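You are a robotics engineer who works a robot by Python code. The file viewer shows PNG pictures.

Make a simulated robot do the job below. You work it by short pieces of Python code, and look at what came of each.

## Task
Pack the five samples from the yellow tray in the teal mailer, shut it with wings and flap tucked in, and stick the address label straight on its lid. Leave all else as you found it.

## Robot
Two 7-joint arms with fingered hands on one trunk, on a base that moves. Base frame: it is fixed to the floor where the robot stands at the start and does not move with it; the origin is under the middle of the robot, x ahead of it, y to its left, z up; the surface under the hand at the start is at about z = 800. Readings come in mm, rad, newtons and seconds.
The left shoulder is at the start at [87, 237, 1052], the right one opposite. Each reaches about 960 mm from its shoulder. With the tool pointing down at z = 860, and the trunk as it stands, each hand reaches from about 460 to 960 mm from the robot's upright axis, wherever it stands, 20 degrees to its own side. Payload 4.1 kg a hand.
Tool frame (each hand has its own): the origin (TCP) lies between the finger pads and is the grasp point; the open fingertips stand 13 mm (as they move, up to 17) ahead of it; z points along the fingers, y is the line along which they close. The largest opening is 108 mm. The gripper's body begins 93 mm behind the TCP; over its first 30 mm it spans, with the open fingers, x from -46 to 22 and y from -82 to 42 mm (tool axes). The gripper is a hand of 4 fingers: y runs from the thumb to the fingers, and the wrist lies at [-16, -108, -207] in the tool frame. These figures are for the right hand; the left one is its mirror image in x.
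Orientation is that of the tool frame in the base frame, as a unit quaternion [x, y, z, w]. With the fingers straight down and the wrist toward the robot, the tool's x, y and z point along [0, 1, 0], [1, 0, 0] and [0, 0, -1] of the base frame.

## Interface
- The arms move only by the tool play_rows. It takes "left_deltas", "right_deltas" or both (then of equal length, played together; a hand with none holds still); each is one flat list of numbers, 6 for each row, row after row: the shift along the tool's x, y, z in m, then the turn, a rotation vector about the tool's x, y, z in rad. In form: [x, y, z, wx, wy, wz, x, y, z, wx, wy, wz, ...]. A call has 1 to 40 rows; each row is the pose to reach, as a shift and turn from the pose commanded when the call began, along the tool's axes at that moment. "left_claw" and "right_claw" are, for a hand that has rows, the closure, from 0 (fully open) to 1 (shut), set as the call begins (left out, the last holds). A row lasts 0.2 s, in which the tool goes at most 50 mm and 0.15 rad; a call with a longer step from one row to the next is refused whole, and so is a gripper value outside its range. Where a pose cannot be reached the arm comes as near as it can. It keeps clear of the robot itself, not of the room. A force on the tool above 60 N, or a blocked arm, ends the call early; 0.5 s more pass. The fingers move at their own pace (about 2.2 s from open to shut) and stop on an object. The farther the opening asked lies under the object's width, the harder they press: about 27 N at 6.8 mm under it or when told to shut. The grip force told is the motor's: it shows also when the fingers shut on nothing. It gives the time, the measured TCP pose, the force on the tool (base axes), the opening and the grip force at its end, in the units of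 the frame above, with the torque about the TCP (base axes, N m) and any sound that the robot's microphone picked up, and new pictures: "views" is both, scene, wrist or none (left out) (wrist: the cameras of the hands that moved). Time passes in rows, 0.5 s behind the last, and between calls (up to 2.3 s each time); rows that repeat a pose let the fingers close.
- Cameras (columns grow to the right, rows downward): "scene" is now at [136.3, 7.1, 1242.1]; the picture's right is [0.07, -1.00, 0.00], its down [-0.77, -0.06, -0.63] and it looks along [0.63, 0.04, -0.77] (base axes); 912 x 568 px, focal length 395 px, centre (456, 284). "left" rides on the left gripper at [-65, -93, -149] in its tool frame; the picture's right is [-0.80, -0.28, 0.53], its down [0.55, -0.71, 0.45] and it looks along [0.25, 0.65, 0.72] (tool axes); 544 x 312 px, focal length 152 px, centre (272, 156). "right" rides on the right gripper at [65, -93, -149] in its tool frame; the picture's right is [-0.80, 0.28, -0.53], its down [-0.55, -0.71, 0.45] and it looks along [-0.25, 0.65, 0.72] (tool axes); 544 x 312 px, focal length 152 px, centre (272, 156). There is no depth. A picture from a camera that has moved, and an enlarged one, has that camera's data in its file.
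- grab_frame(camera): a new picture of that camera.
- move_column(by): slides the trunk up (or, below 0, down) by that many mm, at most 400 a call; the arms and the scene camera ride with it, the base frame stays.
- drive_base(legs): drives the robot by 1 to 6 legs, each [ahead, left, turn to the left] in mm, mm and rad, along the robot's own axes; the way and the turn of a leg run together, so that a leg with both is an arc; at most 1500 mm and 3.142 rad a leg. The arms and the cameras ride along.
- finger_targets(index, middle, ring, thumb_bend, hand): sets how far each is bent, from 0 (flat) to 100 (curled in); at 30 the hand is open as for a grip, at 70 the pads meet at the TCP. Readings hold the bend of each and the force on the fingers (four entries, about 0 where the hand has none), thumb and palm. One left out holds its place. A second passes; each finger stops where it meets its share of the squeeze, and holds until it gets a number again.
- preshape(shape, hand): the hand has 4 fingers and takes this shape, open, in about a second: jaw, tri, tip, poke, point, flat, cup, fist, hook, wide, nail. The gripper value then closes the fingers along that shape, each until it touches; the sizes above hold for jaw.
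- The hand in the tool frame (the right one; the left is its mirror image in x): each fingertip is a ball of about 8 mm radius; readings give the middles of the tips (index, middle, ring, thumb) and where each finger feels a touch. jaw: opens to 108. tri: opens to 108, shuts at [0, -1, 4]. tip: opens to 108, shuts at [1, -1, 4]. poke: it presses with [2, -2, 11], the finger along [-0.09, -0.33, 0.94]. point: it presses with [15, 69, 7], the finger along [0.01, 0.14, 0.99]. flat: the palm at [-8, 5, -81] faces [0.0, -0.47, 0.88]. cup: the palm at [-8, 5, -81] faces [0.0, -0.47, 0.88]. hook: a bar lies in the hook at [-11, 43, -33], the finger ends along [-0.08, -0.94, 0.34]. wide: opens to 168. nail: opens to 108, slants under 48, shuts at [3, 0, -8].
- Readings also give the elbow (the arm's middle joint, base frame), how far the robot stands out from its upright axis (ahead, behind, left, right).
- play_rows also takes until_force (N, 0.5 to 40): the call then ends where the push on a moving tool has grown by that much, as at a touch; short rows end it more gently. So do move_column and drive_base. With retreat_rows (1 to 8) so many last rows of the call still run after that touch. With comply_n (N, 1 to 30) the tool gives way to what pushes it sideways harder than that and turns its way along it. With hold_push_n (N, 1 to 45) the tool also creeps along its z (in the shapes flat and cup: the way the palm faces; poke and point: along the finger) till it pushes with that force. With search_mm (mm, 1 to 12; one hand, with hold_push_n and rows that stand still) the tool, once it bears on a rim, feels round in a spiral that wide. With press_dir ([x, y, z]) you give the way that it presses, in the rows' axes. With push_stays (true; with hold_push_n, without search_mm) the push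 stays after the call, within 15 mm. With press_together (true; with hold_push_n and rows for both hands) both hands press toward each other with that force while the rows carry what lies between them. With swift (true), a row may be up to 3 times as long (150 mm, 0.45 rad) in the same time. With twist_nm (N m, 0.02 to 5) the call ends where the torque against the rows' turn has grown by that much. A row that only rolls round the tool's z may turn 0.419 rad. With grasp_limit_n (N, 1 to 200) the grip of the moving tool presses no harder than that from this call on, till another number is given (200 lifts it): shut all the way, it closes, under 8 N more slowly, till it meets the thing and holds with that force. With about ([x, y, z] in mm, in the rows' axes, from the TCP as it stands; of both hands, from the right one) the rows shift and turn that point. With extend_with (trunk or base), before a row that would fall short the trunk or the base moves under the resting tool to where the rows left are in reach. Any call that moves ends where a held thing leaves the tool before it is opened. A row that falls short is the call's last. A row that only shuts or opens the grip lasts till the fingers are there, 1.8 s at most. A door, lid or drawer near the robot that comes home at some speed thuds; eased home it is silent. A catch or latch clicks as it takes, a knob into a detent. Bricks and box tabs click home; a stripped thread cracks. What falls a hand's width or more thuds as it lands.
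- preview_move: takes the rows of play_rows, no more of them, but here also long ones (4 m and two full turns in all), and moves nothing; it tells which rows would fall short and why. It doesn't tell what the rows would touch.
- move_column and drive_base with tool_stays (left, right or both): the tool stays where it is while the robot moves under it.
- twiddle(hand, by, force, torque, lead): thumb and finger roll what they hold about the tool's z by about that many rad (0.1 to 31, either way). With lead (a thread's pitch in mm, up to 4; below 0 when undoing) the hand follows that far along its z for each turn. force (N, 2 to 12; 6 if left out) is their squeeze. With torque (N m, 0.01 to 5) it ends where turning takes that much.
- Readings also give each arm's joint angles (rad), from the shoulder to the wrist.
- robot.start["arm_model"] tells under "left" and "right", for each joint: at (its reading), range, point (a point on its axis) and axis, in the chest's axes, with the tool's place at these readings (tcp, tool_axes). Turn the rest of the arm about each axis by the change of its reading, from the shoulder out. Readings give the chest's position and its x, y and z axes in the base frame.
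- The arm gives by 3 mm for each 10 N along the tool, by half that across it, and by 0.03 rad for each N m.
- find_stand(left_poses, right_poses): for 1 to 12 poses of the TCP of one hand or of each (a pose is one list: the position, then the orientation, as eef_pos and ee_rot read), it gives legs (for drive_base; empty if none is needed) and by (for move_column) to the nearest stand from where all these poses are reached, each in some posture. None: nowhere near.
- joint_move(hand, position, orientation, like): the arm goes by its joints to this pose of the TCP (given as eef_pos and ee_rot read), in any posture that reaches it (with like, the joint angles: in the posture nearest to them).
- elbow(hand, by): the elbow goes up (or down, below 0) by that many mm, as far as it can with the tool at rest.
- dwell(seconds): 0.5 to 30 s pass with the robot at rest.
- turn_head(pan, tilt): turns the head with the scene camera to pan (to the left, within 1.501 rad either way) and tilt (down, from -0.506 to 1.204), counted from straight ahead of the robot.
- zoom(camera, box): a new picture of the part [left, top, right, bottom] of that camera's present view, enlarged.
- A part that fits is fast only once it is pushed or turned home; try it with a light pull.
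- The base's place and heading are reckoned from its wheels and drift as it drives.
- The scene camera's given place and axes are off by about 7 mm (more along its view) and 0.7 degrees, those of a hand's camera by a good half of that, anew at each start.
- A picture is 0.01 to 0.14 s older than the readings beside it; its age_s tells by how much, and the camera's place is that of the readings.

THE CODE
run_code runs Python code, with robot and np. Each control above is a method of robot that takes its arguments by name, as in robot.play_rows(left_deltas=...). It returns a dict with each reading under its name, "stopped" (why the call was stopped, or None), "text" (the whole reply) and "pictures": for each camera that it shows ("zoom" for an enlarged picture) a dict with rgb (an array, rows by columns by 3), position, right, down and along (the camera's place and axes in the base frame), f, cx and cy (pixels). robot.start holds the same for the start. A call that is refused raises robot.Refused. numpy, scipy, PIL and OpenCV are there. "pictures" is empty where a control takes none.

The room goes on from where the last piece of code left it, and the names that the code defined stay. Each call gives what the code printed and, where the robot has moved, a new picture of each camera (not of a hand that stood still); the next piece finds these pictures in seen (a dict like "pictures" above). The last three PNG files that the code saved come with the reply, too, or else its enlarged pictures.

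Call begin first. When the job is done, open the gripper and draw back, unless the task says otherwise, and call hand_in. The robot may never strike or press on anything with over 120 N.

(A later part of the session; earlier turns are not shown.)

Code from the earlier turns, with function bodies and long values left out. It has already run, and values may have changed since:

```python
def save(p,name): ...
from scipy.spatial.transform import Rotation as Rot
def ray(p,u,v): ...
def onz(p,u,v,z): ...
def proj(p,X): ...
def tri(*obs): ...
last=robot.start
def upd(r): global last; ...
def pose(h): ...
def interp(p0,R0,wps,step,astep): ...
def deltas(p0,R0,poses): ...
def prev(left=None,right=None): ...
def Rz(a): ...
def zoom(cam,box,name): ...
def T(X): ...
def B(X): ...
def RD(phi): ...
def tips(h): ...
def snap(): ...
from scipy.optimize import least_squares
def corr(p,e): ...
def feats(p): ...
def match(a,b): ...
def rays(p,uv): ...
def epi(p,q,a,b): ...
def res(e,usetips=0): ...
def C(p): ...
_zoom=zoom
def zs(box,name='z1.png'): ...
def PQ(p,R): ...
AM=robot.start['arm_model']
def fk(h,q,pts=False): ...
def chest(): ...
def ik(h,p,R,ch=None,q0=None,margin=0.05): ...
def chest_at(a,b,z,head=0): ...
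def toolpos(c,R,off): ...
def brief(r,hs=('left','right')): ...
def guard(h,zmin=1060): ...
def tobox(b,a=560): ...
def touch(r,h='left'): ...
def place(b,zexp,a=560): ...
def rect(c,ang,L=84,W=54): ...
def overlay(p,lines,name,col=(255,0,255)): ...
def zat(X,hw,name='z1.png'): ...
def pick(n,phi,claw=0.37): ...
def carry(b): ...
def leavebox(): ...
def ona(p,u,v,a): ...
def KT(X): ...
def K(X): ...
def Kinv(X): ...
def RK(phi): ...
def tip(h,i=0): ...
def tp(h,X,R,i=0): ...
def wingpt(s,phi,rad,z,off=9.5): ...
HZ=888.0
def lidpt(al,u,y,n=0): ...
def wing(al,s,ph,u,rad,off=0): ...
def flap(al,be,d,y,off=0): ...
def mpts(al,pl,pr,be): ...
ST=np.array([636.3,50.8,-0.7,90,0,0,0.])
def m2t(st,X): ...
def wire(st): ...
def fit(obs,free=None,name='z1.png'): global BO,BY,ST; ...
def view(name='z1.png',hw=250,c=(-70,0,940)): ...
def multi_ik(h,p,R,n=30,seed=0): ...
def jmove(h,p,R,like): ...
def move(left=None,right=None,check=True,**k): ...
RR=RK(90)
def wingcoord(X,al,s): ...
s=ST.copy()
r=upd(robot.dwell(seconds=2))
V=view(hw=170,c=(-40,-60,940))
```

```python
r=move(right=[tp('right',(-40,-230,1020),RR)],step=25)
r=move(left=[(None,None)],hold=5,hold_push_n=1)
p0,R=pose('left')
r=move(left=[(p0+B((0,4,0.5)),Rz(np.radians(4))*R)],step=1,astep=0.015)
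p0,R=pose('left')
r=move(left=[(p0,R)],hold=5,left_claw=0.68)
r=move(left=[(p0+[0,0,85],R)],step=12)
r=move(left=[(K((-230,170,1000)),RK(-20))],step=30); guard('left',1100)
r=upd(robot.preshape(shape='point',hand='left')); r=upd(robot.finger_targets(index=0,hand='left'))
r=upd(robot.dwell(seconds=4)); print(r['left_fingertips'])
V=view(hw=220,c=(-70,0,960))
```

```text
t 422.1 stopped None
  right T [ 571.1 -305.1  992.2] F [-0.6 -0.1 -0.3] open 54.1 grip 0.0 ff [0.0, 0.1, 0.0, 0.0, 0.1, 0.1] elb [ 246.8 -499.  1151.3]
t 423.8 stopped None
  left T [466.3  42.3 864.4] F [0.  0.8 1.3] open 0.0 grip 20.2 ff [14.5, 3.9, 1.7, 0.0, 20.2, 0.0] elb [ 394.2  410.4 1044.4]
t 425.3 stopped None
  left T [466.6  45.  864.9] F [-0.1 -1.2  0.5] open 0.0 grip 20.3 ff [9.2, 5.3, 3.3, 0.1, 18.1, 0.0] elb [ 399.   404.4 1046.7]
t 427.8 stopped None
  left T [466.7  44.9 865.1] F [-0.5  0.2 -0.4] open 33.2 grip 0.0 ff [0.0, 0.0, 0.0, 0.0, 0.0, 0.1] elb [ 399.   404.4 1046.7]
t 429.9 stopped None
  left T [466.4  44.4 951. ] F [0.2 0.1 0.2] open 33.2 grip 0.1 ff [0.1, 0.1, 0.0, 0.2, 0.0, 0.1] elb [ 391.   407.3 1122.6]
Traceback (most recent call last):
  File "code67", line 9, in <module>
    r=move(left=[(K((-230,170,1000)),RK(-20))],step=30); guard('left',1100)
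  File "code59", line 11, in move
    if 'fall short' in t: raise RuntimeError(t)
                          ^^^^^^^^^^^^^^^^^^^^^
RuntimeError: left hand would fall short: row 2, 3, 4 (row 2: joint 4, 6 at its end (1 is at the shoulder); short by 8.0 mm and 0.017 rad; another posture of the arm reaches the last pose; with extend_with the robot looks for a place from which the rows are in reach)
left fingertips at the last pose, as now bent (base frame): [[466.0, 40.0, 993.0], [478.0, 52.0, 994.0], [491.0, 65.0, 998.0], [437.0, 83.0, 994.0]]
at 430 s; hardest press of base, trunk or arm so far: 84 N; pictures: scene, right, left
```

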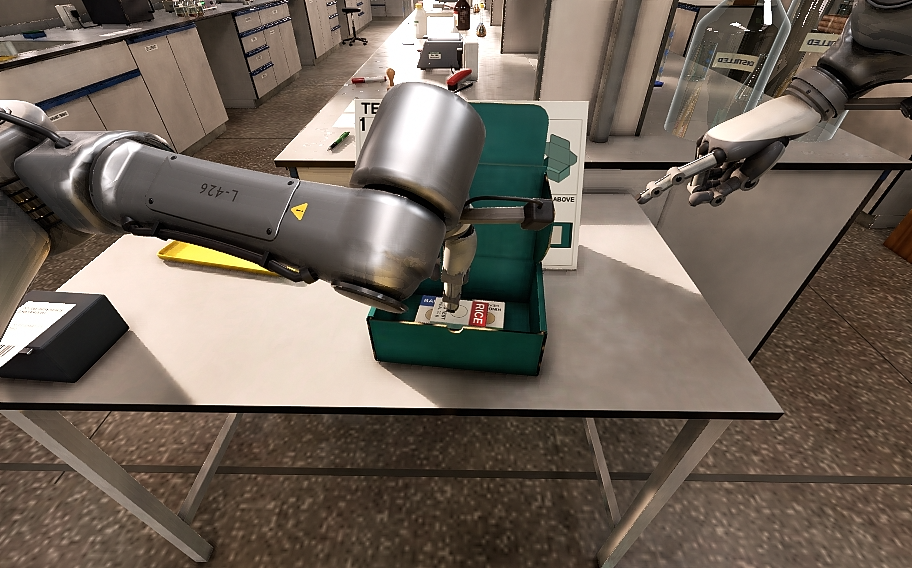

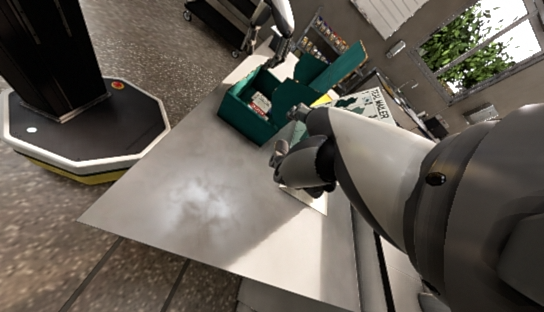

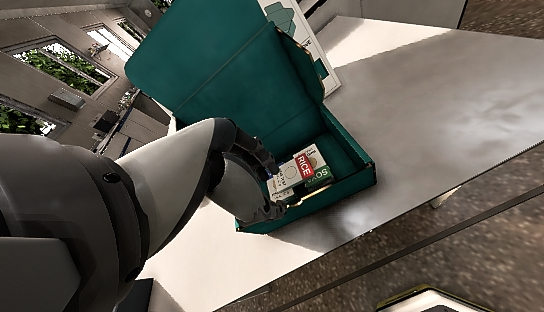

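```python
def RP(phi,pitch,roll=0): return RK(phi)*Rot.from_rotvec([-np.radians(pitch),0,0])*Rot.from_rotvec(np.radians(roll)*np.array([0,0.88,0.47]))
w=[(K((-165,20,975)),RP(-25,15)),(K((-215,200,1000)),RP(-45,35))]
r=move(left=w,step=25); print(r['left_joint angles']); guard('left',1080)
r=upd(robot.preshape(shape='point',hand='left')); r=upd(robot.finger_targets(index=0,hand='left'))
r=upd(robot.dwell(seconds=4)); print(r['left_fingertips'])
V=view(hw=220,c=(-70,0,960))
```

```text
Traceback (most recent call last):
  File "code68", line 4, in <module>
    r=move(left=w,step=25); print(r['left_joint angles']); guard('left',1080)
  File "code59", line 11, in move
    if 'fall short' in t: raise RuntimeError(t)
                          ^^^^^^^^^^^^^^^^^^^^^
RuntimeError: left hand would fall short: row 7 (row 7: the arm can't take that pose from this posture; short by 19.0 mm and 0.052 rad; another posture of the arm reaches the last pose; with extend_with the robot looks for a place from which the rows are in reach)
left fingertips at the last pose, as now bent (base frame): [[481.0, 60.0, 1008.0], [496.0, 67.0, 1009.0], [512.0, 75.0, 1012.0], [475.0, 104.0, 980.0]]
at 430 s; hardest press of base, trunk or arm so far: 84 N; pictures: scene
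```

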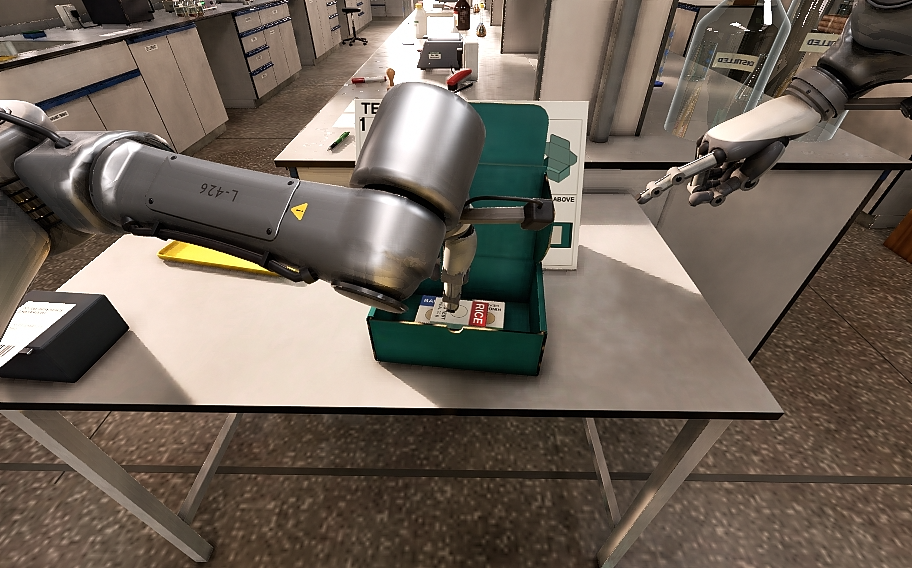

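```python
IL=np.array([-12.9,103.3,-26.6])
def tpl(X,R): return (K(X)-R.apply(IL),R)
print(last['left_joint angles'])
for yaw in (-10,-20,-30):
    w=[(K((-175,10,975)),RP(yaw,15)),tpl((-130,40,1020),RP(yaw,36)),tpl((-20,-45,1020),RP(yaw,36)),tpl((-200,-20,960),RP(yaw,20)),tpl((-165,-30,850),RP(yaw,5)),tpl((-150,-30,910),RP(yaw,5))]
    ps=interp(*pose('left'),w,60,0.25)
    print(yaw,robot.preview_move(left_deltas=deltas(*pose('left'),ps))['text'].split('\n')[0],len(ps))
    q=np.array(last['left_joint angles']); c,A=chest()
    for p,R in w:
        q,e=ik('left',p,R,q0=q); print('   ',q,round(e),T(A@fk('left',q,True)[2][3]+c))
```

```text
[1.58, 0.749, -1.199, 2.36, 1.117, -1.735, 1.829]
-10 left hand would fall short: row 2, 3, 4, 5, 10, 11, 12, 13, 14, 15 (row 2: joint 4, 6 at its end (1 is at the shoulder); short by 3.0 mm and 0.035 rad; another posture of the arm reaches the last pose; with extend_with the robot looks for a place from which the rows are in reach) 15
    [ 1.3  0.6 -0.9  2.5  0.8 -2.   1.5] 17 [ 397.2  390.9 1003.5]
    [ 0.4 -0.4 -0.6  2.5 -0.6 -1.7  0. ] 32 [160.4 123.4 726.6]
    [ 0.5 -0.4 -0.5  2.2 -0.5 -1.5  0.2] 0 [191.  120.7 742.4]
    [ 0.3 -0.4 -1.   2.5 -0.9 -2.   0.2] 34 [112.4 120.5 711.4]
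    [ 0.1 -0.4 -0.8  2.4 -0.6 -2.   0.1] 12 [ 81.3 126.6 701.7]
    [ 0.3 -0.4 -0.8  2.4 -0.6 -2.   0.1] 42 [117.3 124.2 711.1]
-20 left hand would fall short: row 3, 4, 5, 10, 11, 12, 13, 14, 15 (row 3: joint 4, 6 at its end (1 is at the shoulder); short by 39.0 mm and 0.175 rad; another posture of the arm reaches the last pose; with extend_with the robot looks for a place from which the rows are in reach) 15
    [ 1.1  0.5 -0.7  2.5  0.7 -2.   1.1] 15 [381.9 374.3 928.5]
    [ 0.5 -0.4 -0.3  2.5 -0.3 -1.9 -0.1] 50 [199.6 122.9 746. ]
    [ 0.5 -0.4 -0.3  2.2 -0.2 -1.5 -0. ] 0 [198.1 123.4 745. ]
    [ 0.3 -0.4 -0.9  2.5 -0.7 -2.   0.1] 56 [124.7 121.2 714.6]
    [ 0.1 -0.4 -0.7  2.5 -0.4 -2.  -0.1] 16 [ 86.  129.1 701.5]
    [ 0.3 -0.4 -0.7  2.5 -0.4 -2.  -0. ] 45 [124.9 126.  712.5]
-30 left hand would fall short: row 5, 11, 12, 13, 14, 15, 16 (row 5: joint 3, 4 at its end (1 is at the shoulder); short by 32.0 mm and 0.14 rad; another posture of the arm reaches the last pose; with extend_with the robot looks for a place from which the rows are in reach) 16
    [ 1.   0.4 -0.5  2.5  0.7 -2.   0.8] 10 [363.6 348.5 875.3]
    [ 0.6 -0.4  0.   2.5  0.1 -2.  -0.3] 53 [228.2 127.2 761.7]
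    [ 0.6 -0.4 -0.2  2.2  0.1 -1.6 -0.2] 0 [213.3 125.3 752.9]
    [ 0.3 -0.4 -0.7  2.5 -0.5 -2.  -0.1] 74 [140.  122.9 718.9]
    [ 0.2 -0.4 -0.5  2.5 -0.2 -2.  -0.2] 25 [ 97.2 131.5 702.8]
    [ 0.3 -0.4 -0.5  2.5 -0.3 -2.  -0.2] 52 [136.2 128.  715.2]
at 430 s; hardest press of base, trunk or arm so far: 84 N; pictures: scene
```

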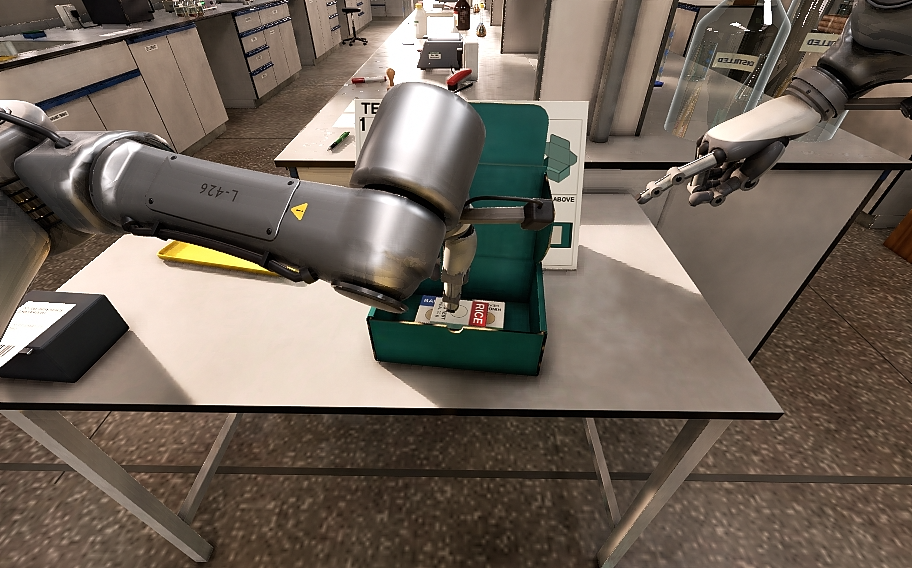

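```python
IR=np.array([12.7,105,-26.6])
def tpr(X,R): return (K(X)-R.apply(IR),R)
def ik2(h,p,R,ch,q0):
    c,A=ch; pc=A.T@(np.array(p)-c); Rc=A.T@R.as_matrix()
    rg=np.array(AM[h]['range']); lo,hi=rg[:,0]+0.02,rg[:,1]-0.02
    def f(q):
        pp,RR_,P=fk(h,q,True); ez=P[3][2]+c[2]
        return np.concatenate([pp-pc,200*Rot.from_matrix(Rc.T@RR_).as_rotvec(),0.2*(q-q0),[0.02*(ez-1130)],8*np.maximum(0,0.35-np.minimum(q-lo,hi-q))])
    s=least_squares(f,np.clip(q0,lo+.01,hi-.01),bounds=(lo,hi),max_nfev=40); q=s.x
    return q,np.linalg.norm(s.fun[:6]),min(np.min(q-lo),np.min(hi-q)),T(A@fk(h,q,True)[2][3]+c)
def LP(yaw): return [tpl((-130,0,1020),RP(yaw,36)),tpl((-10,-55,1020),RP(yaw,36)),tpl((-200,-40,960),RP(yaw,10)),tpl((-165,-55,850),RP(yaw,0)),tpl((-150,-55,910),RP(yaw,5))]
RPs=[tpr(flap(100,0,62,-65,25),RK(90)),tpr(flap(85,115,62,-65,9.5),RK(90)),tpr(lidpt(95,70,-75,20),RK(95)),tpr(lidpt(0,135,-75,10),RK(90))]
ql=np.array([1.7,1.0,-1.3,2.1,1.3,-1.2,1.2]); qr=np.array([1.6,1.4,-1.4,1.6,2.4,-1.2,-1.0])
for st,yaw in [((-52,41,1044,0),-50),((-100,41,1144,0),-45),((-100,100,1144,0),-45),((-80,41,1144,0.3),-40),((-100,100,1144,0.25),-40)]:
    ch=chest_at(*st); L=[ik2('left',p,R,ch,ql) for p,R in LP(yaw)]; Rr=[ik2('right',p,R,ch,qr) for p,R in RPs]
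    print(st,yaw,'L',[(round(x[1]),round(float(x[2]),2),int(x[3][2])) for x in L],'R',[(round(x[1]),round(float(x[2]),2),round(float(x[0][3]),1)) for x in Rr])
```

```text
(-52, 41, 1044, 0) -50 L [(0, 0.2, 1156), (0, 0.55, 1112), (43, 0.0, 810), (0, 0.0, 1150), (0, 0.0, 1187)] R [(0, 0.33, 1.0), (0, 0.69, 1.8), (0, 0.6, 1.3), (0, 0.38, 2.1)]
(-100, 41, 1144, 0) -45 L [(0, 0.34, 1130), (0, 0.75, 1127), (0, 0.0, 1220), (0, 0.21, 1137), (0, 0.16, 1137)] R [(0, 0.29, 0.8), (0, 0.68, 1.7), (0, 0.58, 1.0), (0, 0.57, 1.9)]
(-100, 100, 1144, 0) -45 L [(0, 0.33, 1130), (0, 0.77, 1128), (0, 0.03, 1141), (0, 0.27, 1132), (0, 0.23, 1133)] R [(0, 0.26, 0.6), (0, 0.62, 1.6), (0, 0.5, 0.9), (0, 0.61, 1.9)]
(-80, 41, 1144, 0.3) -40 L [(0, 0.43, 1128), (0, 0.86, 1127), (0, 0.09, 1139), (0, 0.33, 1130), (0, 0.3, 1131)] R [(0, 0.34, 1.4), (0, 0.51, 2.0), (0, 0.71, 1.5), (0, 0.3, 2.2)]
(-100, 100, 1144, 0.25) -40 L [(0, 0.47, 1129), (0, 0.83, 1128), (0, 0.17, 1133), (0, 0.43, 1129), (0, 0.39, 1129)] R [(0, 0.3, 1.1), (0, 0.66, 1.8), (0, 0.59, 1.3), (0, 0.45, 2.0)]
at 430 s; hardest press of base, trunk or arm so far: 84 N; pictures: none, as the robot has not moved
```

```python
r=move(right=[(B((450,-500,1020)),None)],step=30)
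r=upd(robot.move_column(by=100)); brief(r)
r=upd(robot.drive_base(legs=[[-48,0,0],[0,59,0],[0,0,0.25]])); brief(r); print(T(chest()[0]),r['robot x, y, heading'])
upd(robot.turn_head(pan=-0.33,tilt=0.7))
r=move(left=[(B((400,300,1050)),RP(-40,25))],step=25); print(r['left_joint angles']); guard('left',1080)
r=upd(robot.preshape(shape='point',hand='left')); r=upd(robot.finger_targets(index=0,hand='left'))
r=upd(robot.dwell(seconds=4)); print(r['left_fingertips'])
V=view(hw=190,c=(-70,0,960))
```

```text
t 431.9 stopped None
  right T [ 451.8 -499.  1020.2] F [ 0.1 -0.7  0.9] open 54.1 grip 0.0 ff [0.0, 0.0, 0.0, 0.1, 0.1, 0.0] elb [ 122.8 -548.  1168.6]
t 433.7 stopped None
  left T [ 466.8   43.8 1048.8] F [1.  0.2 0.2] open 33.2 grip 0.2 ff [0.0, 0.1, 0.0, 0.0, 0.0, 0.0] elb [ 392.9  407.9 1220.9]
  right T [ 452.4 -500.4 1117.8] F [ 0.1 -0.3  0.3] open 54.1 grip 0.1 ff [0.0, 0.0, 0.1, 0.0, 0.2, 0.1] elb [ 125.8 -545.9 1267.7]
t 436.6 stopped None
  left T [ 400.4  233.4 1051. ] F [-0.5  0.   0.1] open 33.2 grip 0.0 ff [0.0, 0.1, 0.0, 0.0, 0.0, 0.0] elb [ 236.9  572.4 1227.4]
  right T [ 522.6 -297.1 1119.6] F [-0.2  1.6 -0.1] open 54.1 grip 0.1 ff [0.0, 0.0, 0.0, 0.1, 0.0, 0.0] elb [ 218.8 -425.9 1266.4]
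[ -99.4  104.2 1144.3] [-60.3, 135.3, -0.096]
t 440.1 stopped None
  left T [ 398.4  301.  1048. ] F [0.3 0.6 0.6] open 33.2 grip 0.1 ff [0.0, 0.0, 0.0, 0.0, 0.1, 0.0] elb [  64.6  710.9 1169.6]
[1.168, 1.274, -1.115, 2.435, 0.895, -0.569, 0.766]
[[-13.1, 104.3, -26.6], [11.1, -8.1, -57.5], [26.8, -10.4, -68.0], [-10.9, 35.0, -30.4]]
at 447 s; hardest press of base, trunk or arm so far: 84 N; pictures: scene, right, left, z1.png
```

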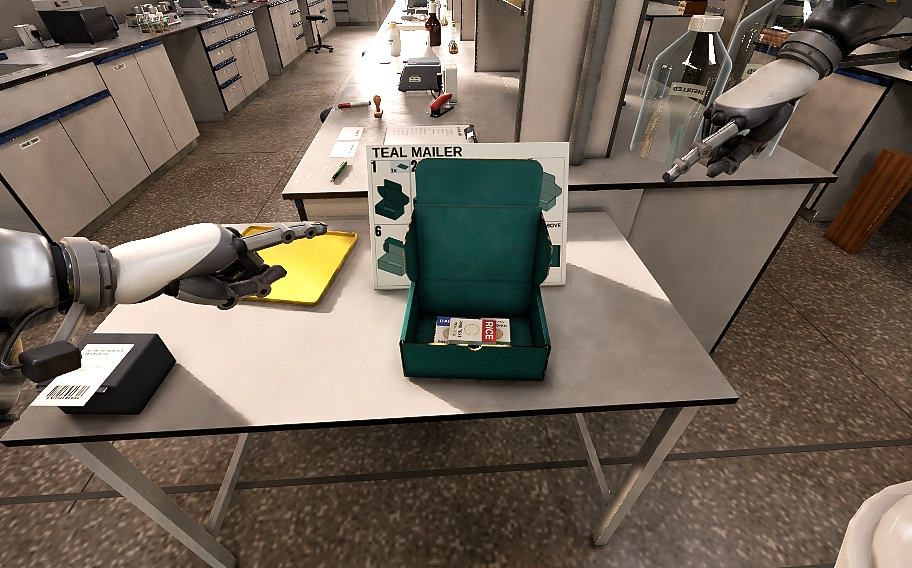

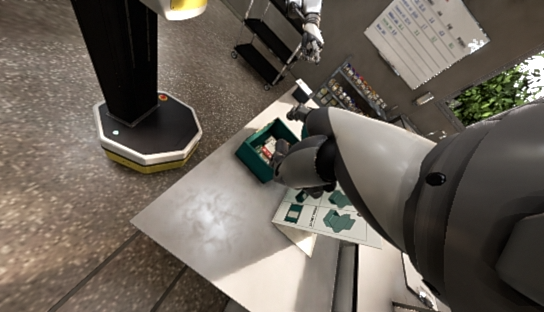

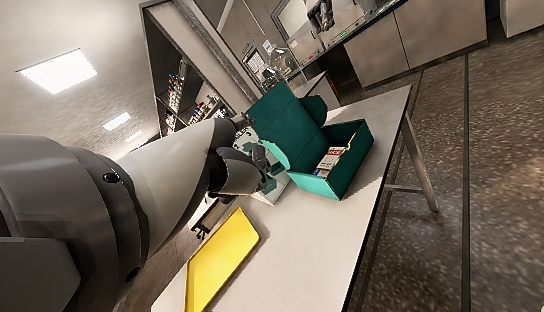

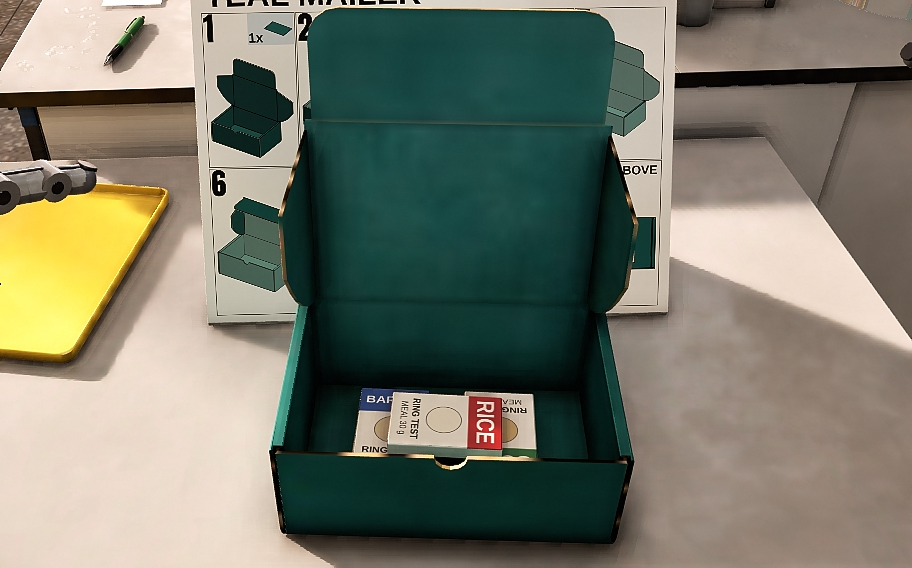

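```python
fit((V,dict(bFL=(283,533),bFR=(614,543),tFL=(270,449),tFR=(634,460),lidL=(303,119),lidR=(613,126),wLtip=(279,216),wLlow=(285,279),wRtip=(636,220),wRlow=(628,281),fL=(337,10),fR=(590,11))))
```

```text
state a,b,yaw,lid,wL,wR,flap [617.1  25.7  -6.6  98.3  83.5  83.3   6.2] res [-0.1 -0.3  0.5 -0.7  0.2  0.6  0.6 -0.3  1.7  0.6 -1.5 -0.5  0.5 -1.7 -0.3 -0.1  0.5 -0.1 -0.4  2.9 -0.2 -0.5 -1.3  0.9]
at 447 s; hardest press of base, trunk or arm so far: 84 N; pictures: z1.png
```

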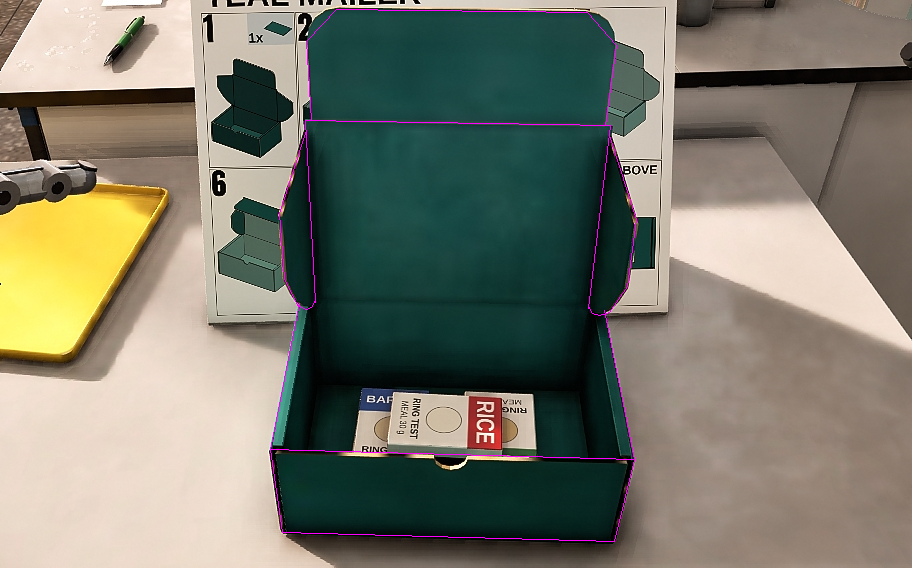

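```python
RLb=RP(-22,38); RRf=RP(105,-18)
Y0=-35
r=move(left=[tpl((-150,40,1015),RLb),tpl((-90,Y0+10,1015),RLb)],step=25); guard('left',1080)
r=move(left=[tpl(lidpt(80,130,Y0,-10),RLb)],step=10,until_force=3); print(tip('left'),r['left_joint angles'])
r=move(right=[tpr((0,-200,1110),RRf),tpr((60,-150,1105),RRf)],step=25); guard('right',1100)
r=move(right=[tpr(flap(98,0,62,Y0,25),RRf)],step=12,until_force=3); print(tip('right'),r['right_joint angles'])
V=view(hw=190,c=(-70,0,980)); overlay(V,wire(ST),'z1.png')
```

```text
t 450.8 stopped None
  left T [473.9  52.4 932.4] F [-0.9 -0.2  0.2] open 53.7 grip 0.0 ff [0.0, 0.1, 0.1, 0.0, 0.1, 0.0] elb [195.1 470.3 909.7]
elbow raised [ 282.7  493.  1131.6]
t 455.8 stopped None
  left T [530.4  39.4 930. ] F [-0.8  0.5  0. ] open 53.7 grip 0.1 ff [0.0, 0.0, 0.1, 0.0, 0.0, 0.0] elb [ 289.3  470.7 1135.3]
[ -31.3  -33.2 1014.8] [1.508, 0.415, -1.792, 1.817, -0.202, -0.941, 2.0]
t 458.7 stopped None
  right T [ 687.3 -235.8 1111.3] F [ 0.2 -1.   0.5] open 54.1 grip 0.1 ff [0.0, 0.0, 0.0, 0.0, 0.0, 0.1] elb [ 370.9 -273.6 1254.7]
t 464.4 stopped None
  right T [ 695.4 -119.4 1103.7] F [-1.   0.4  0.8] open 54.1 grip 0.1 ff [0.1, 0.1, 0.1, 0.1, 0.0, 0.0] elb [ 385.4 -241.8 1258. ]
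[  54.8  -34.9 1097.9] [1.587, 1.058, -1.134, 0.995, 1.939, -1.73, -1.1]
at 464 s; hardest press of base, trunk or arm so far: 84 N; pictures: scene, right, left, z1.png
```

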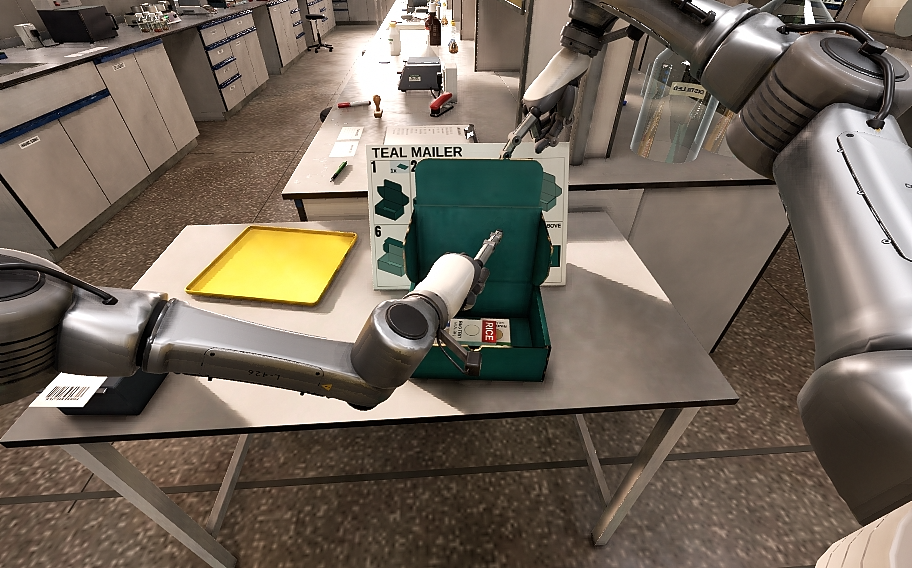

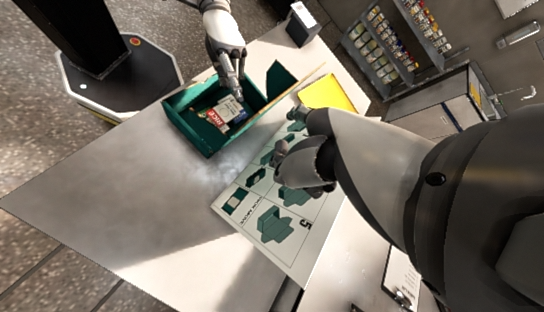

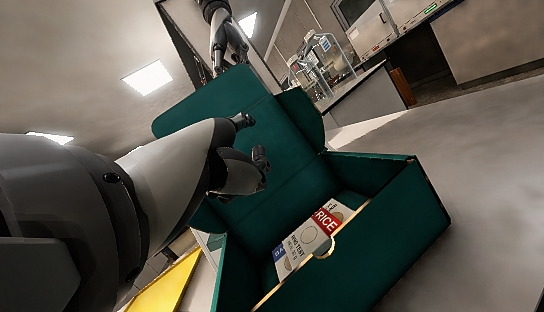

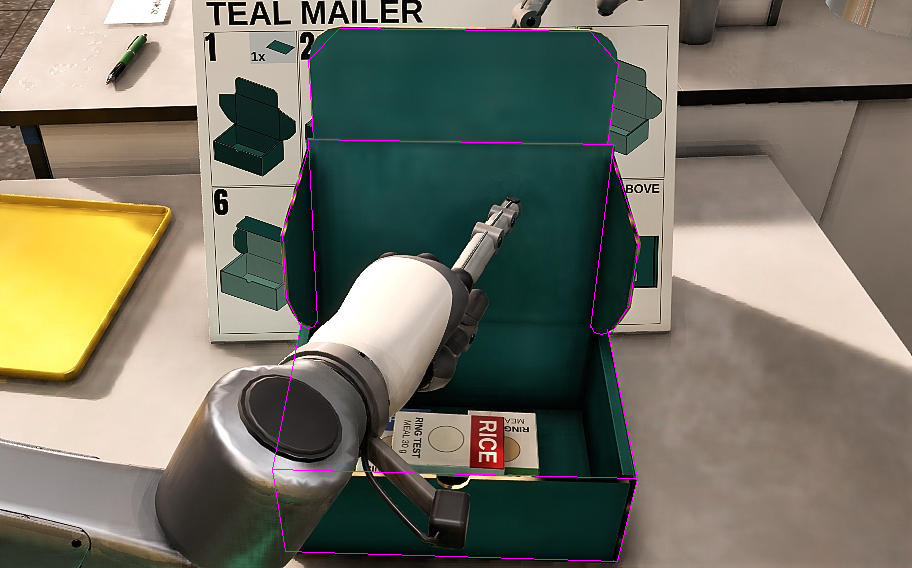

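```python
r=move(right=[tpr(flap(al,be,62,Y0,9.5),RRf) for al,be in ((97,0),(89,2),(81,4),(80,15),(80,30))],step=5,until_force=9); print(tip('right')); touch(r,'right'); touch(r,'left'); brief(r,['left'])
s=ST.copy(); s[3]=80; s[6]=30
V=view(hw=190,c=(-70,0,960)); overlay(V,wire(s),'z1.png')
```

```text
t 470.1 stopped None
  right T [ 582.4 -107.1 1096.1] F [2.7 0.9 2.3] open 54.7 grip 1.9 ff [3.0, 0.0, 0.0, 0.0, 0.0, 0.1] elb [ 324.4 -341.1 1256.4]
[ -54.9  -34.4 1090.1]
   ['right_touch: [[13.9, 113.2, -25.9], -, -, -]'] 54.7 [3.0, 0.0, 0.0, 0.0, 0.0, 0.1]
   ['left_touch: [[-9.4, 113.7, -28.0], -, -, -]'] 55.2 [2.4, 0.1, 0.0, 0.1, 0.0, 0.0]
t 470.1 stopped None
  left T [530.2  38.2 930.7] F [-1.4  0.4 -1.4] open 55.2 grip 0.9 ff [2.4, 0.1, 0.0, 0.1, 0.0, 0.0] elb [ 290.9  467.5 1134.2]
at 471 s; hardest press of base, trunk or arm so far: 84 N; pictures: scene, right, z1.png
```

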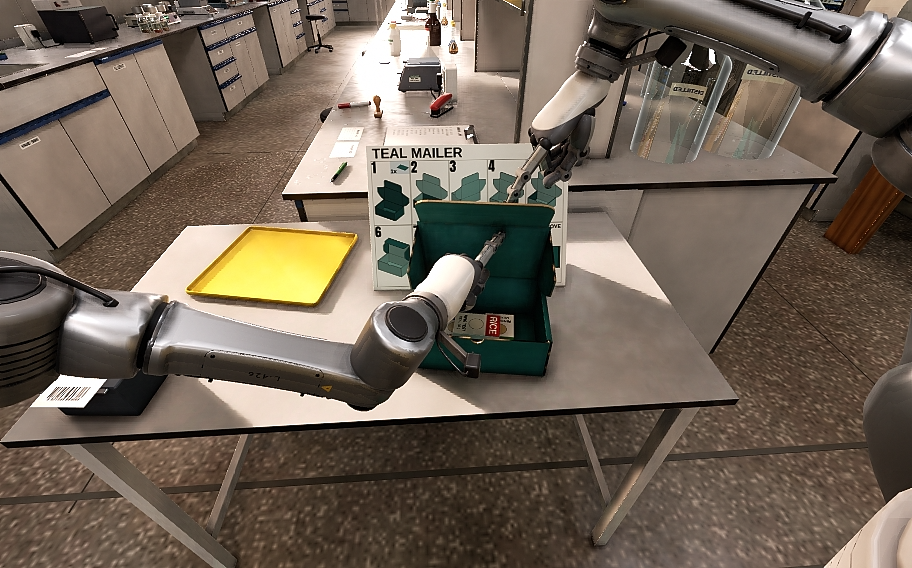

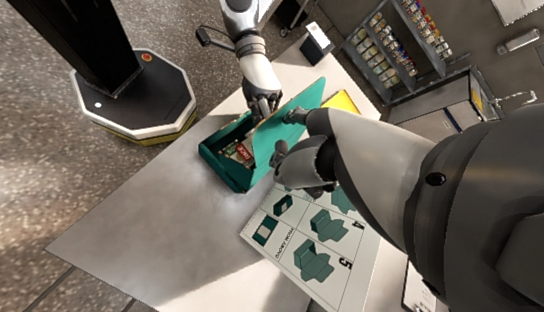

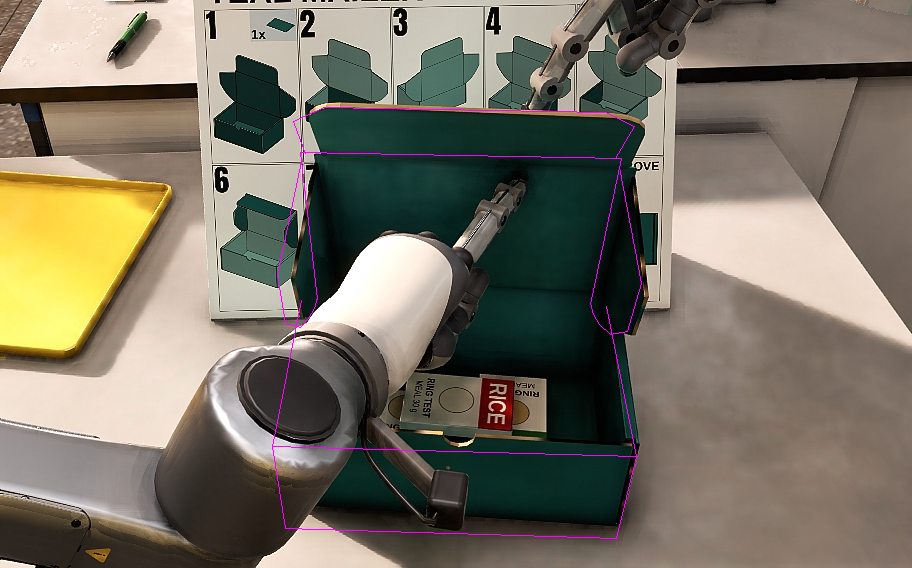

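```python
ST[3]=75; ST[6]=25
fit((V,dict(bFR=(621,526),tFR=(640,447),nL=(445,436),nR=(477,437),lidL=(313,152),lidR=(629,158),wRtip=(646,266),wRlow=(633,332),wLtip=(293,262),fL=(335,103),fR=(612,112))),name='z2.png')
def flapcoord(X,al):
    a=np.radians(al); d=np.array(X)-[0,0,HZ]; u=-d[0]*np.cos(a)+d[2]*np.sin(a)-150.5; n=d[0]*np.sin(a)+d[2]*np.cos(a)
    rr=np.hypot(n,u); return np.round([np.sqrt(rr**2-9.5**2),np.degrees(np.arctan2(-n,u)+np.arcsin(9.5/rr)),X[1]],1)
def lidcoord(X,al):
    a=np.radians(al); d=np.array(X)-[0,0,HZ]; return np.round([-d[0]*np.cos(a)+d[2]*np.sin(a),d[1],d[0]*np.sin(a)+d[2]*np.cos(a)],1)
print(flapcoord(tip('right'),ST[3]),lidcoord(tip('left'),ST[3]))
```

```text
state a,b,yaw,lid,wL,wR,flap [627.2  17.7  -7.5  79.6  85.5  83.7  31.8] res [-0.1  1.2  0.7 -0.5 -0.6  0.4 -0.2  0.6 -0.8 -4.3  0.2 -3.1  0.1  5.9 -0.  -4.5 -0.2  2.1  0.4  0.7  0.5 -0.7]
[ 65.5  33.1 -28.7] [135.  -28.9 -18.6]
at 471 s; hardest press of base, trunk or arm so far: 84 N; pictures: z2.png
```

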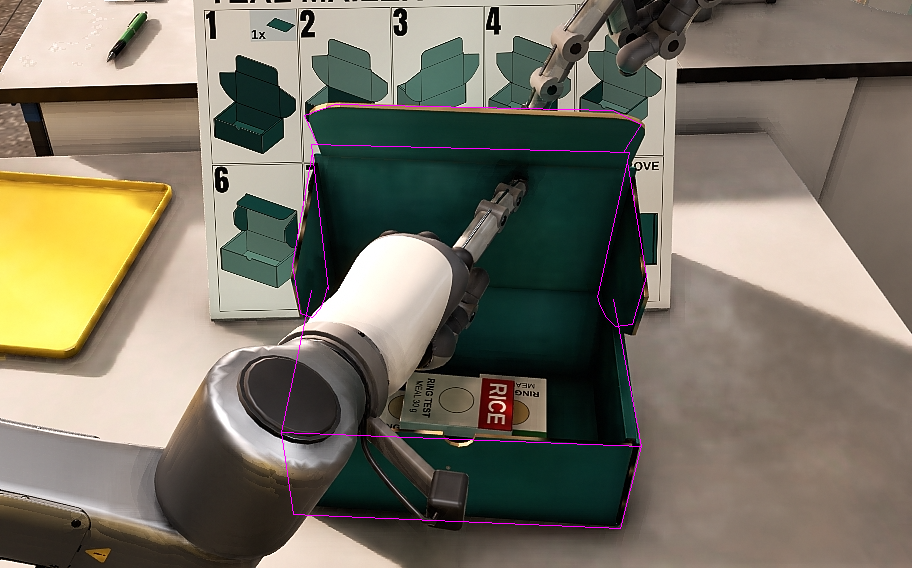

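```python
Y0=-29
r=move(right=[tpr(flap(76.5,be,62,Y0,10.5),RP(yw,-18)) for be,yw in ((40,103),(54,98),(68,93))],step=4,until_force=9); print(tip('right')); touch(r,'right'); touch(r,'left'); brief(r,['left'])
s=ST.copy(); s[3]=76.5; s[6]=68
V=view(hw=190,c=(-70,0,960)); overlay(V,wire(s),'z1.png')
```

```text
t 474.4 stopped None
  right T [ 533.7 -106.2 1063. ] F [2.7 0.2 3.6] open 55.2 grip 2.3 ff [3.8, 0.0, 0.1, 0.1, 0.0, 0.1] elb [ 290.1 -376.5 1254.9]
[ -99.9  -28.7 1057.9]
   ['right_touch: [[19.6, 105.6, -22.1], -, -, -]'] 55.2 [3.8, 0.0, 0.1, 0.1, 0.0, 0.1]
   ['left_touch: [[-10.7, 111.4, -23.6], -, -, -]'] 52.4 [3.5, 0.0, 0.1, 0.0, 0.0, 0.0]
t 474.4 stopped None
  left T [529.7  39.1 929.9] F [-3.5 -0.1 -0.4] open 52.4 grip 1.6 ff [3.5, 0.0, 0.1, 0.0, 0.0, 0.0] elb [ 287.8  469.6 1137.8]
at 474 s; hardest press of base, trunk or arm so far: 84 N; pictures: scene, right, z1.png
```

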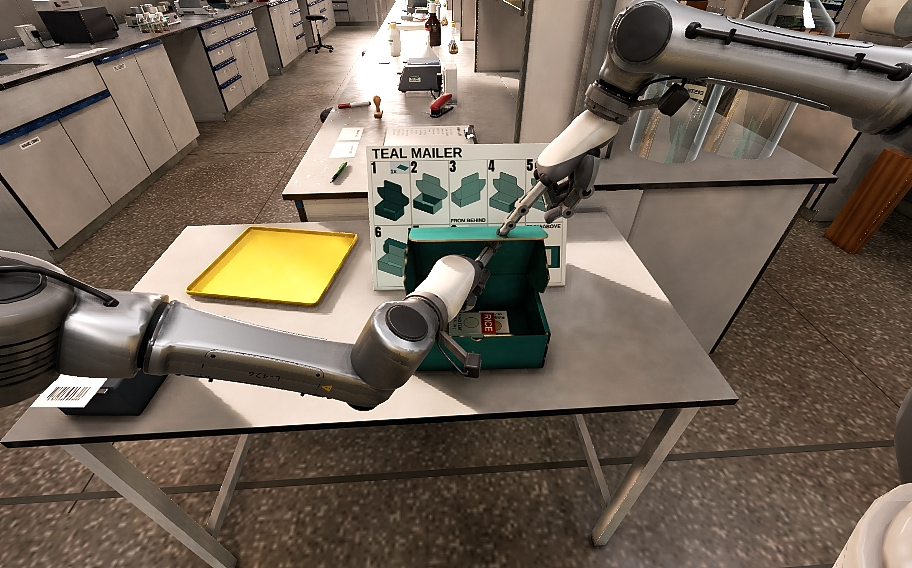

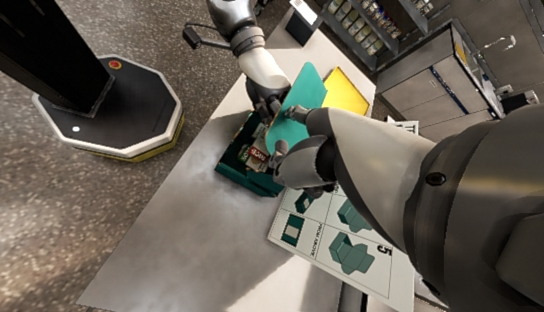

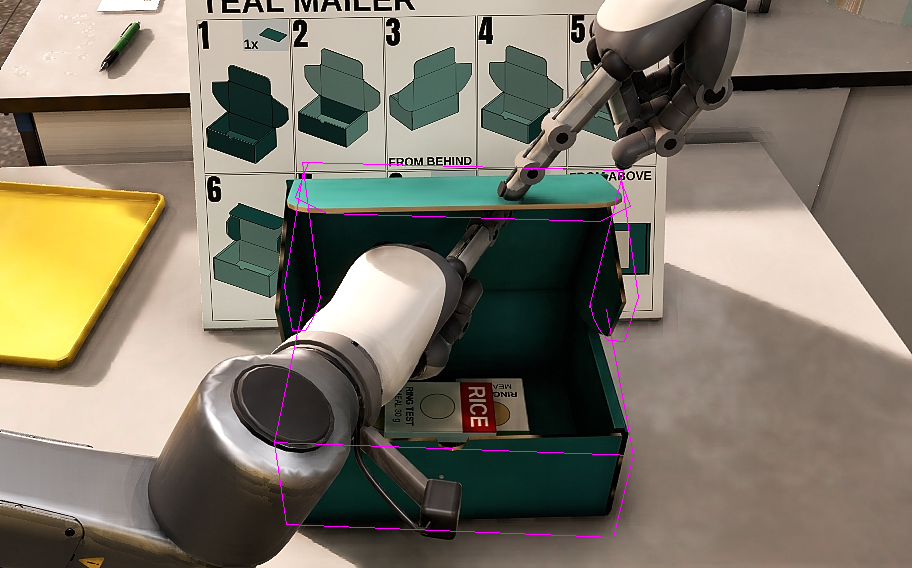

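```python
ST[3]=68; ST[6]=53
fit((V,dict(bFR=(610,515),tFR=(627,434),nL=(433,437),nR=(467,437),lidL=(290,180),lidR=(607,173),wRtip=(624,289),wLtip=(277,289),fL=(310,211),fR=(601,206))),name='z2.png')
print(flapcoord(tip('right'),ST[3]),lidcoord(tip('left'),ST[3]))
```

```text
state a,b,yaw,lid,wL,wR,flap [638.   28.8  -3.4  72.9  84.6  84.8  58.6] res [-1.   1.3  0.2  0.8  1.  -0.4 -0.  -0.7 -0.9 -5.3 -0.1 -3.3  0.2  2.8 -0.4  5.4  5.3 -0.8 -4.4  0.2]
[ 71.8  59.4 -33.3] [135.6 -38.2 -17.5]
at 474 s; hardest press of base, trunk or arm so far: 84 N; pictures: z2.png
```

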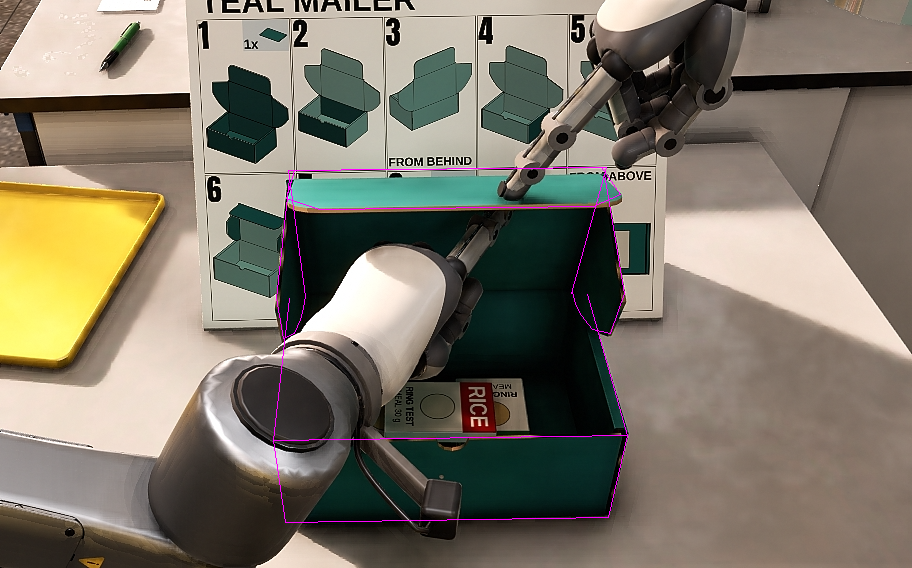

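```python
print(flapcoord(tip('right'),70))
Y0=-33; D=flapcoord(tip('right'),70)[0]
r=move(right=[tpr(flap(al,be,D-2,Y0,10.5),RP(90,-18)) for al,be in ((71,63),(72,73))],step=4,until_force=9); touch(r,'right'); touch(r,'left')
t0=tip('left')
r=move(left=[tpl(t0+[-20,0,-10],RLb),tpl(t0+[-60,10,-22],RLb)],step=5); touch(r,'right'); touch(r,'left')
r=move(left=[tpl((-175,40,1000),RP(-35,25))],step=15); guard('left',1080); touch(r,'right')
s=ST.copy(); s[3]=72; s[6]=73
V=view(hw=150,c=(-70,0,940)); overlay(V,wire(s),'z1.png')
```

```text
[ 66.1  52.9 -33.3]
t 475.9 stopped None
  right T [ 530.7 -106.9 1047. ] F [-0.1  2.5  2.7] open 52.9 grip 2.0 ff [3.6, 0.1, 0.0, 0.0, 0.0, 0.0] elb [ 288.4 -381.1 1251.7]
   ['right_touch: [[12.8, 103.8, -19.7], -, -, -]'] 52.9 [3.6, 0.1, 0.0, 0.0, 0.0, 0.0]
   ['left_touch: [[-1.8, 112.4, -26.0], -, -, -]'] 53.1 [1.3, 0.0, 0.1, 0.0, 0.0, 0.1]
t 479.3 stopped None
  left T [474.5  56.1 906.8] F [-0.7  0.2  0.3] open 53.8 grip 0.1 ff [0.0, 0.1, 0.0, 0.1, 0.0, 0.1] elb [ 281.5  490.2 1113. ]
   ['right_touch: [[18.4, 104.8, -19.3], -, -, -]'] 53.6 [2.4, 0.1, 0.0, 0.1, 0.0, 0.0]
   [] 53.8 [0.0, 0.1, 0.0, 0.1, 0.0, 0.1]
t 481.4 stopped None
  left T [407.5 139.7 930.5] F [0.2 0.1 0.3] open 53.8 grip 0.1 ff [0.0, 0.0, 0.1, 0.1, 0.0, 0.0] elb [ 235.7  578.4 1206.5]
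   ['right_touch: [[13.1, 105.8, -19.8], -, -, -]'] 54.6 [2.0, 0.0, 0.1, 0.1, 0.0, 0.0]
at 482 s; hardest press of base, trunk or arm so far: 84 N; pictures: scene, right, left, z1.png
```

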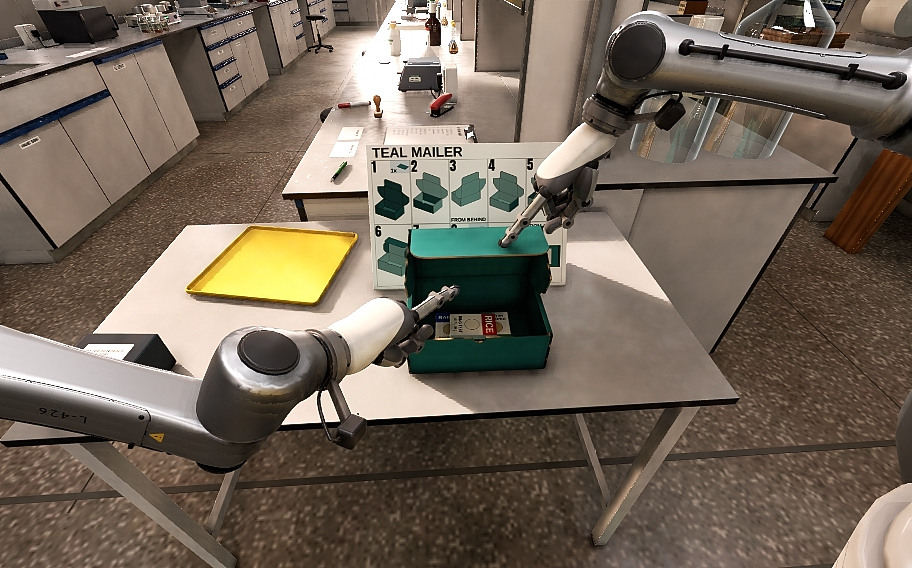

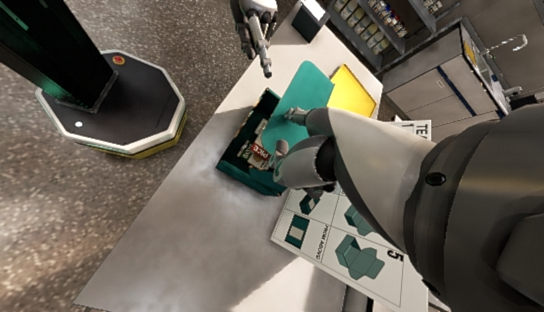

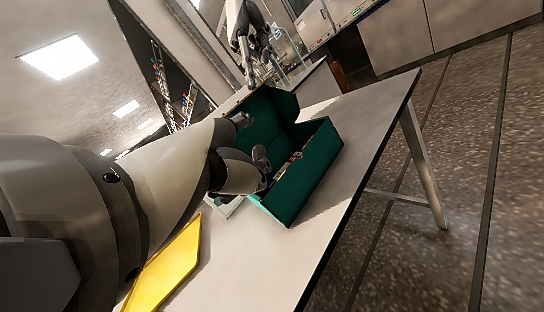

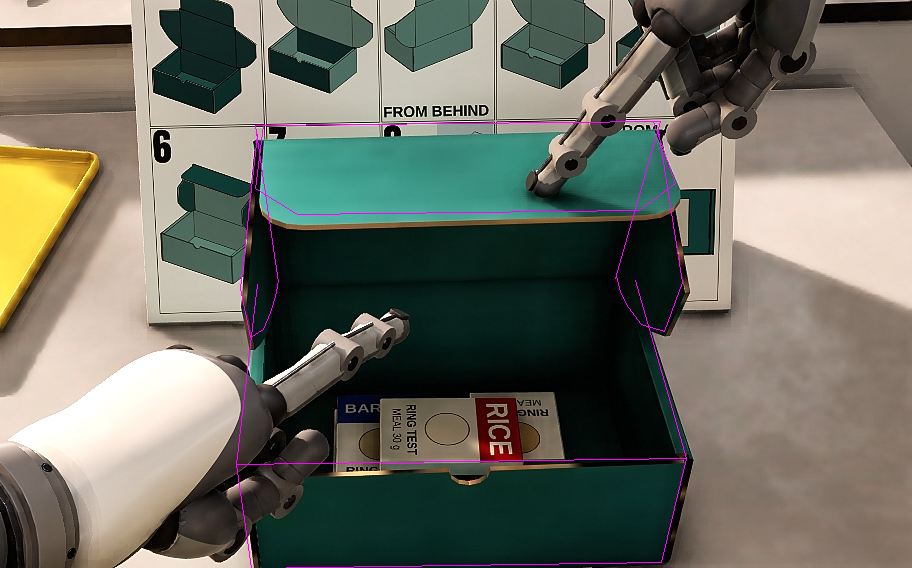

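```python
r=move(left=[tpl((-215,170,985),RP(-45,15))],step=20); guard('left',1080)
V=view(hw=150,c=(-70,0,920))
def lview(X,hw,name='z2.png',cam='left'):
    S=robot.grab_frame(camera=cam)['pictures'][cam]; c=proj(S,K(X)); hh=hw*312/544
    x0=min(max(c[0]-hw,0),544-2*hw); y0=min(max(c[1]-hh,0),312-2*hh)
    return _zoom(cam,[x0,y0,x0+2*hw,y0+2*hh],name)
VL=lview((-80,0,930),130)
```

```text
t 483.8 stopped None
  left T [384.1 291.1 935. ] F [ 0.4  0.5 -0.4] open 53.8 grip 0.2 ff [0.1, 0.0, 0.0, 0.0, 0.0, 0.0] elb [ 119.3  663.1 1267.9]
at 484 s; hardest press of base, trunk or arm so far: 84 N; pictures: scene, left, z1.png, z2.png
```

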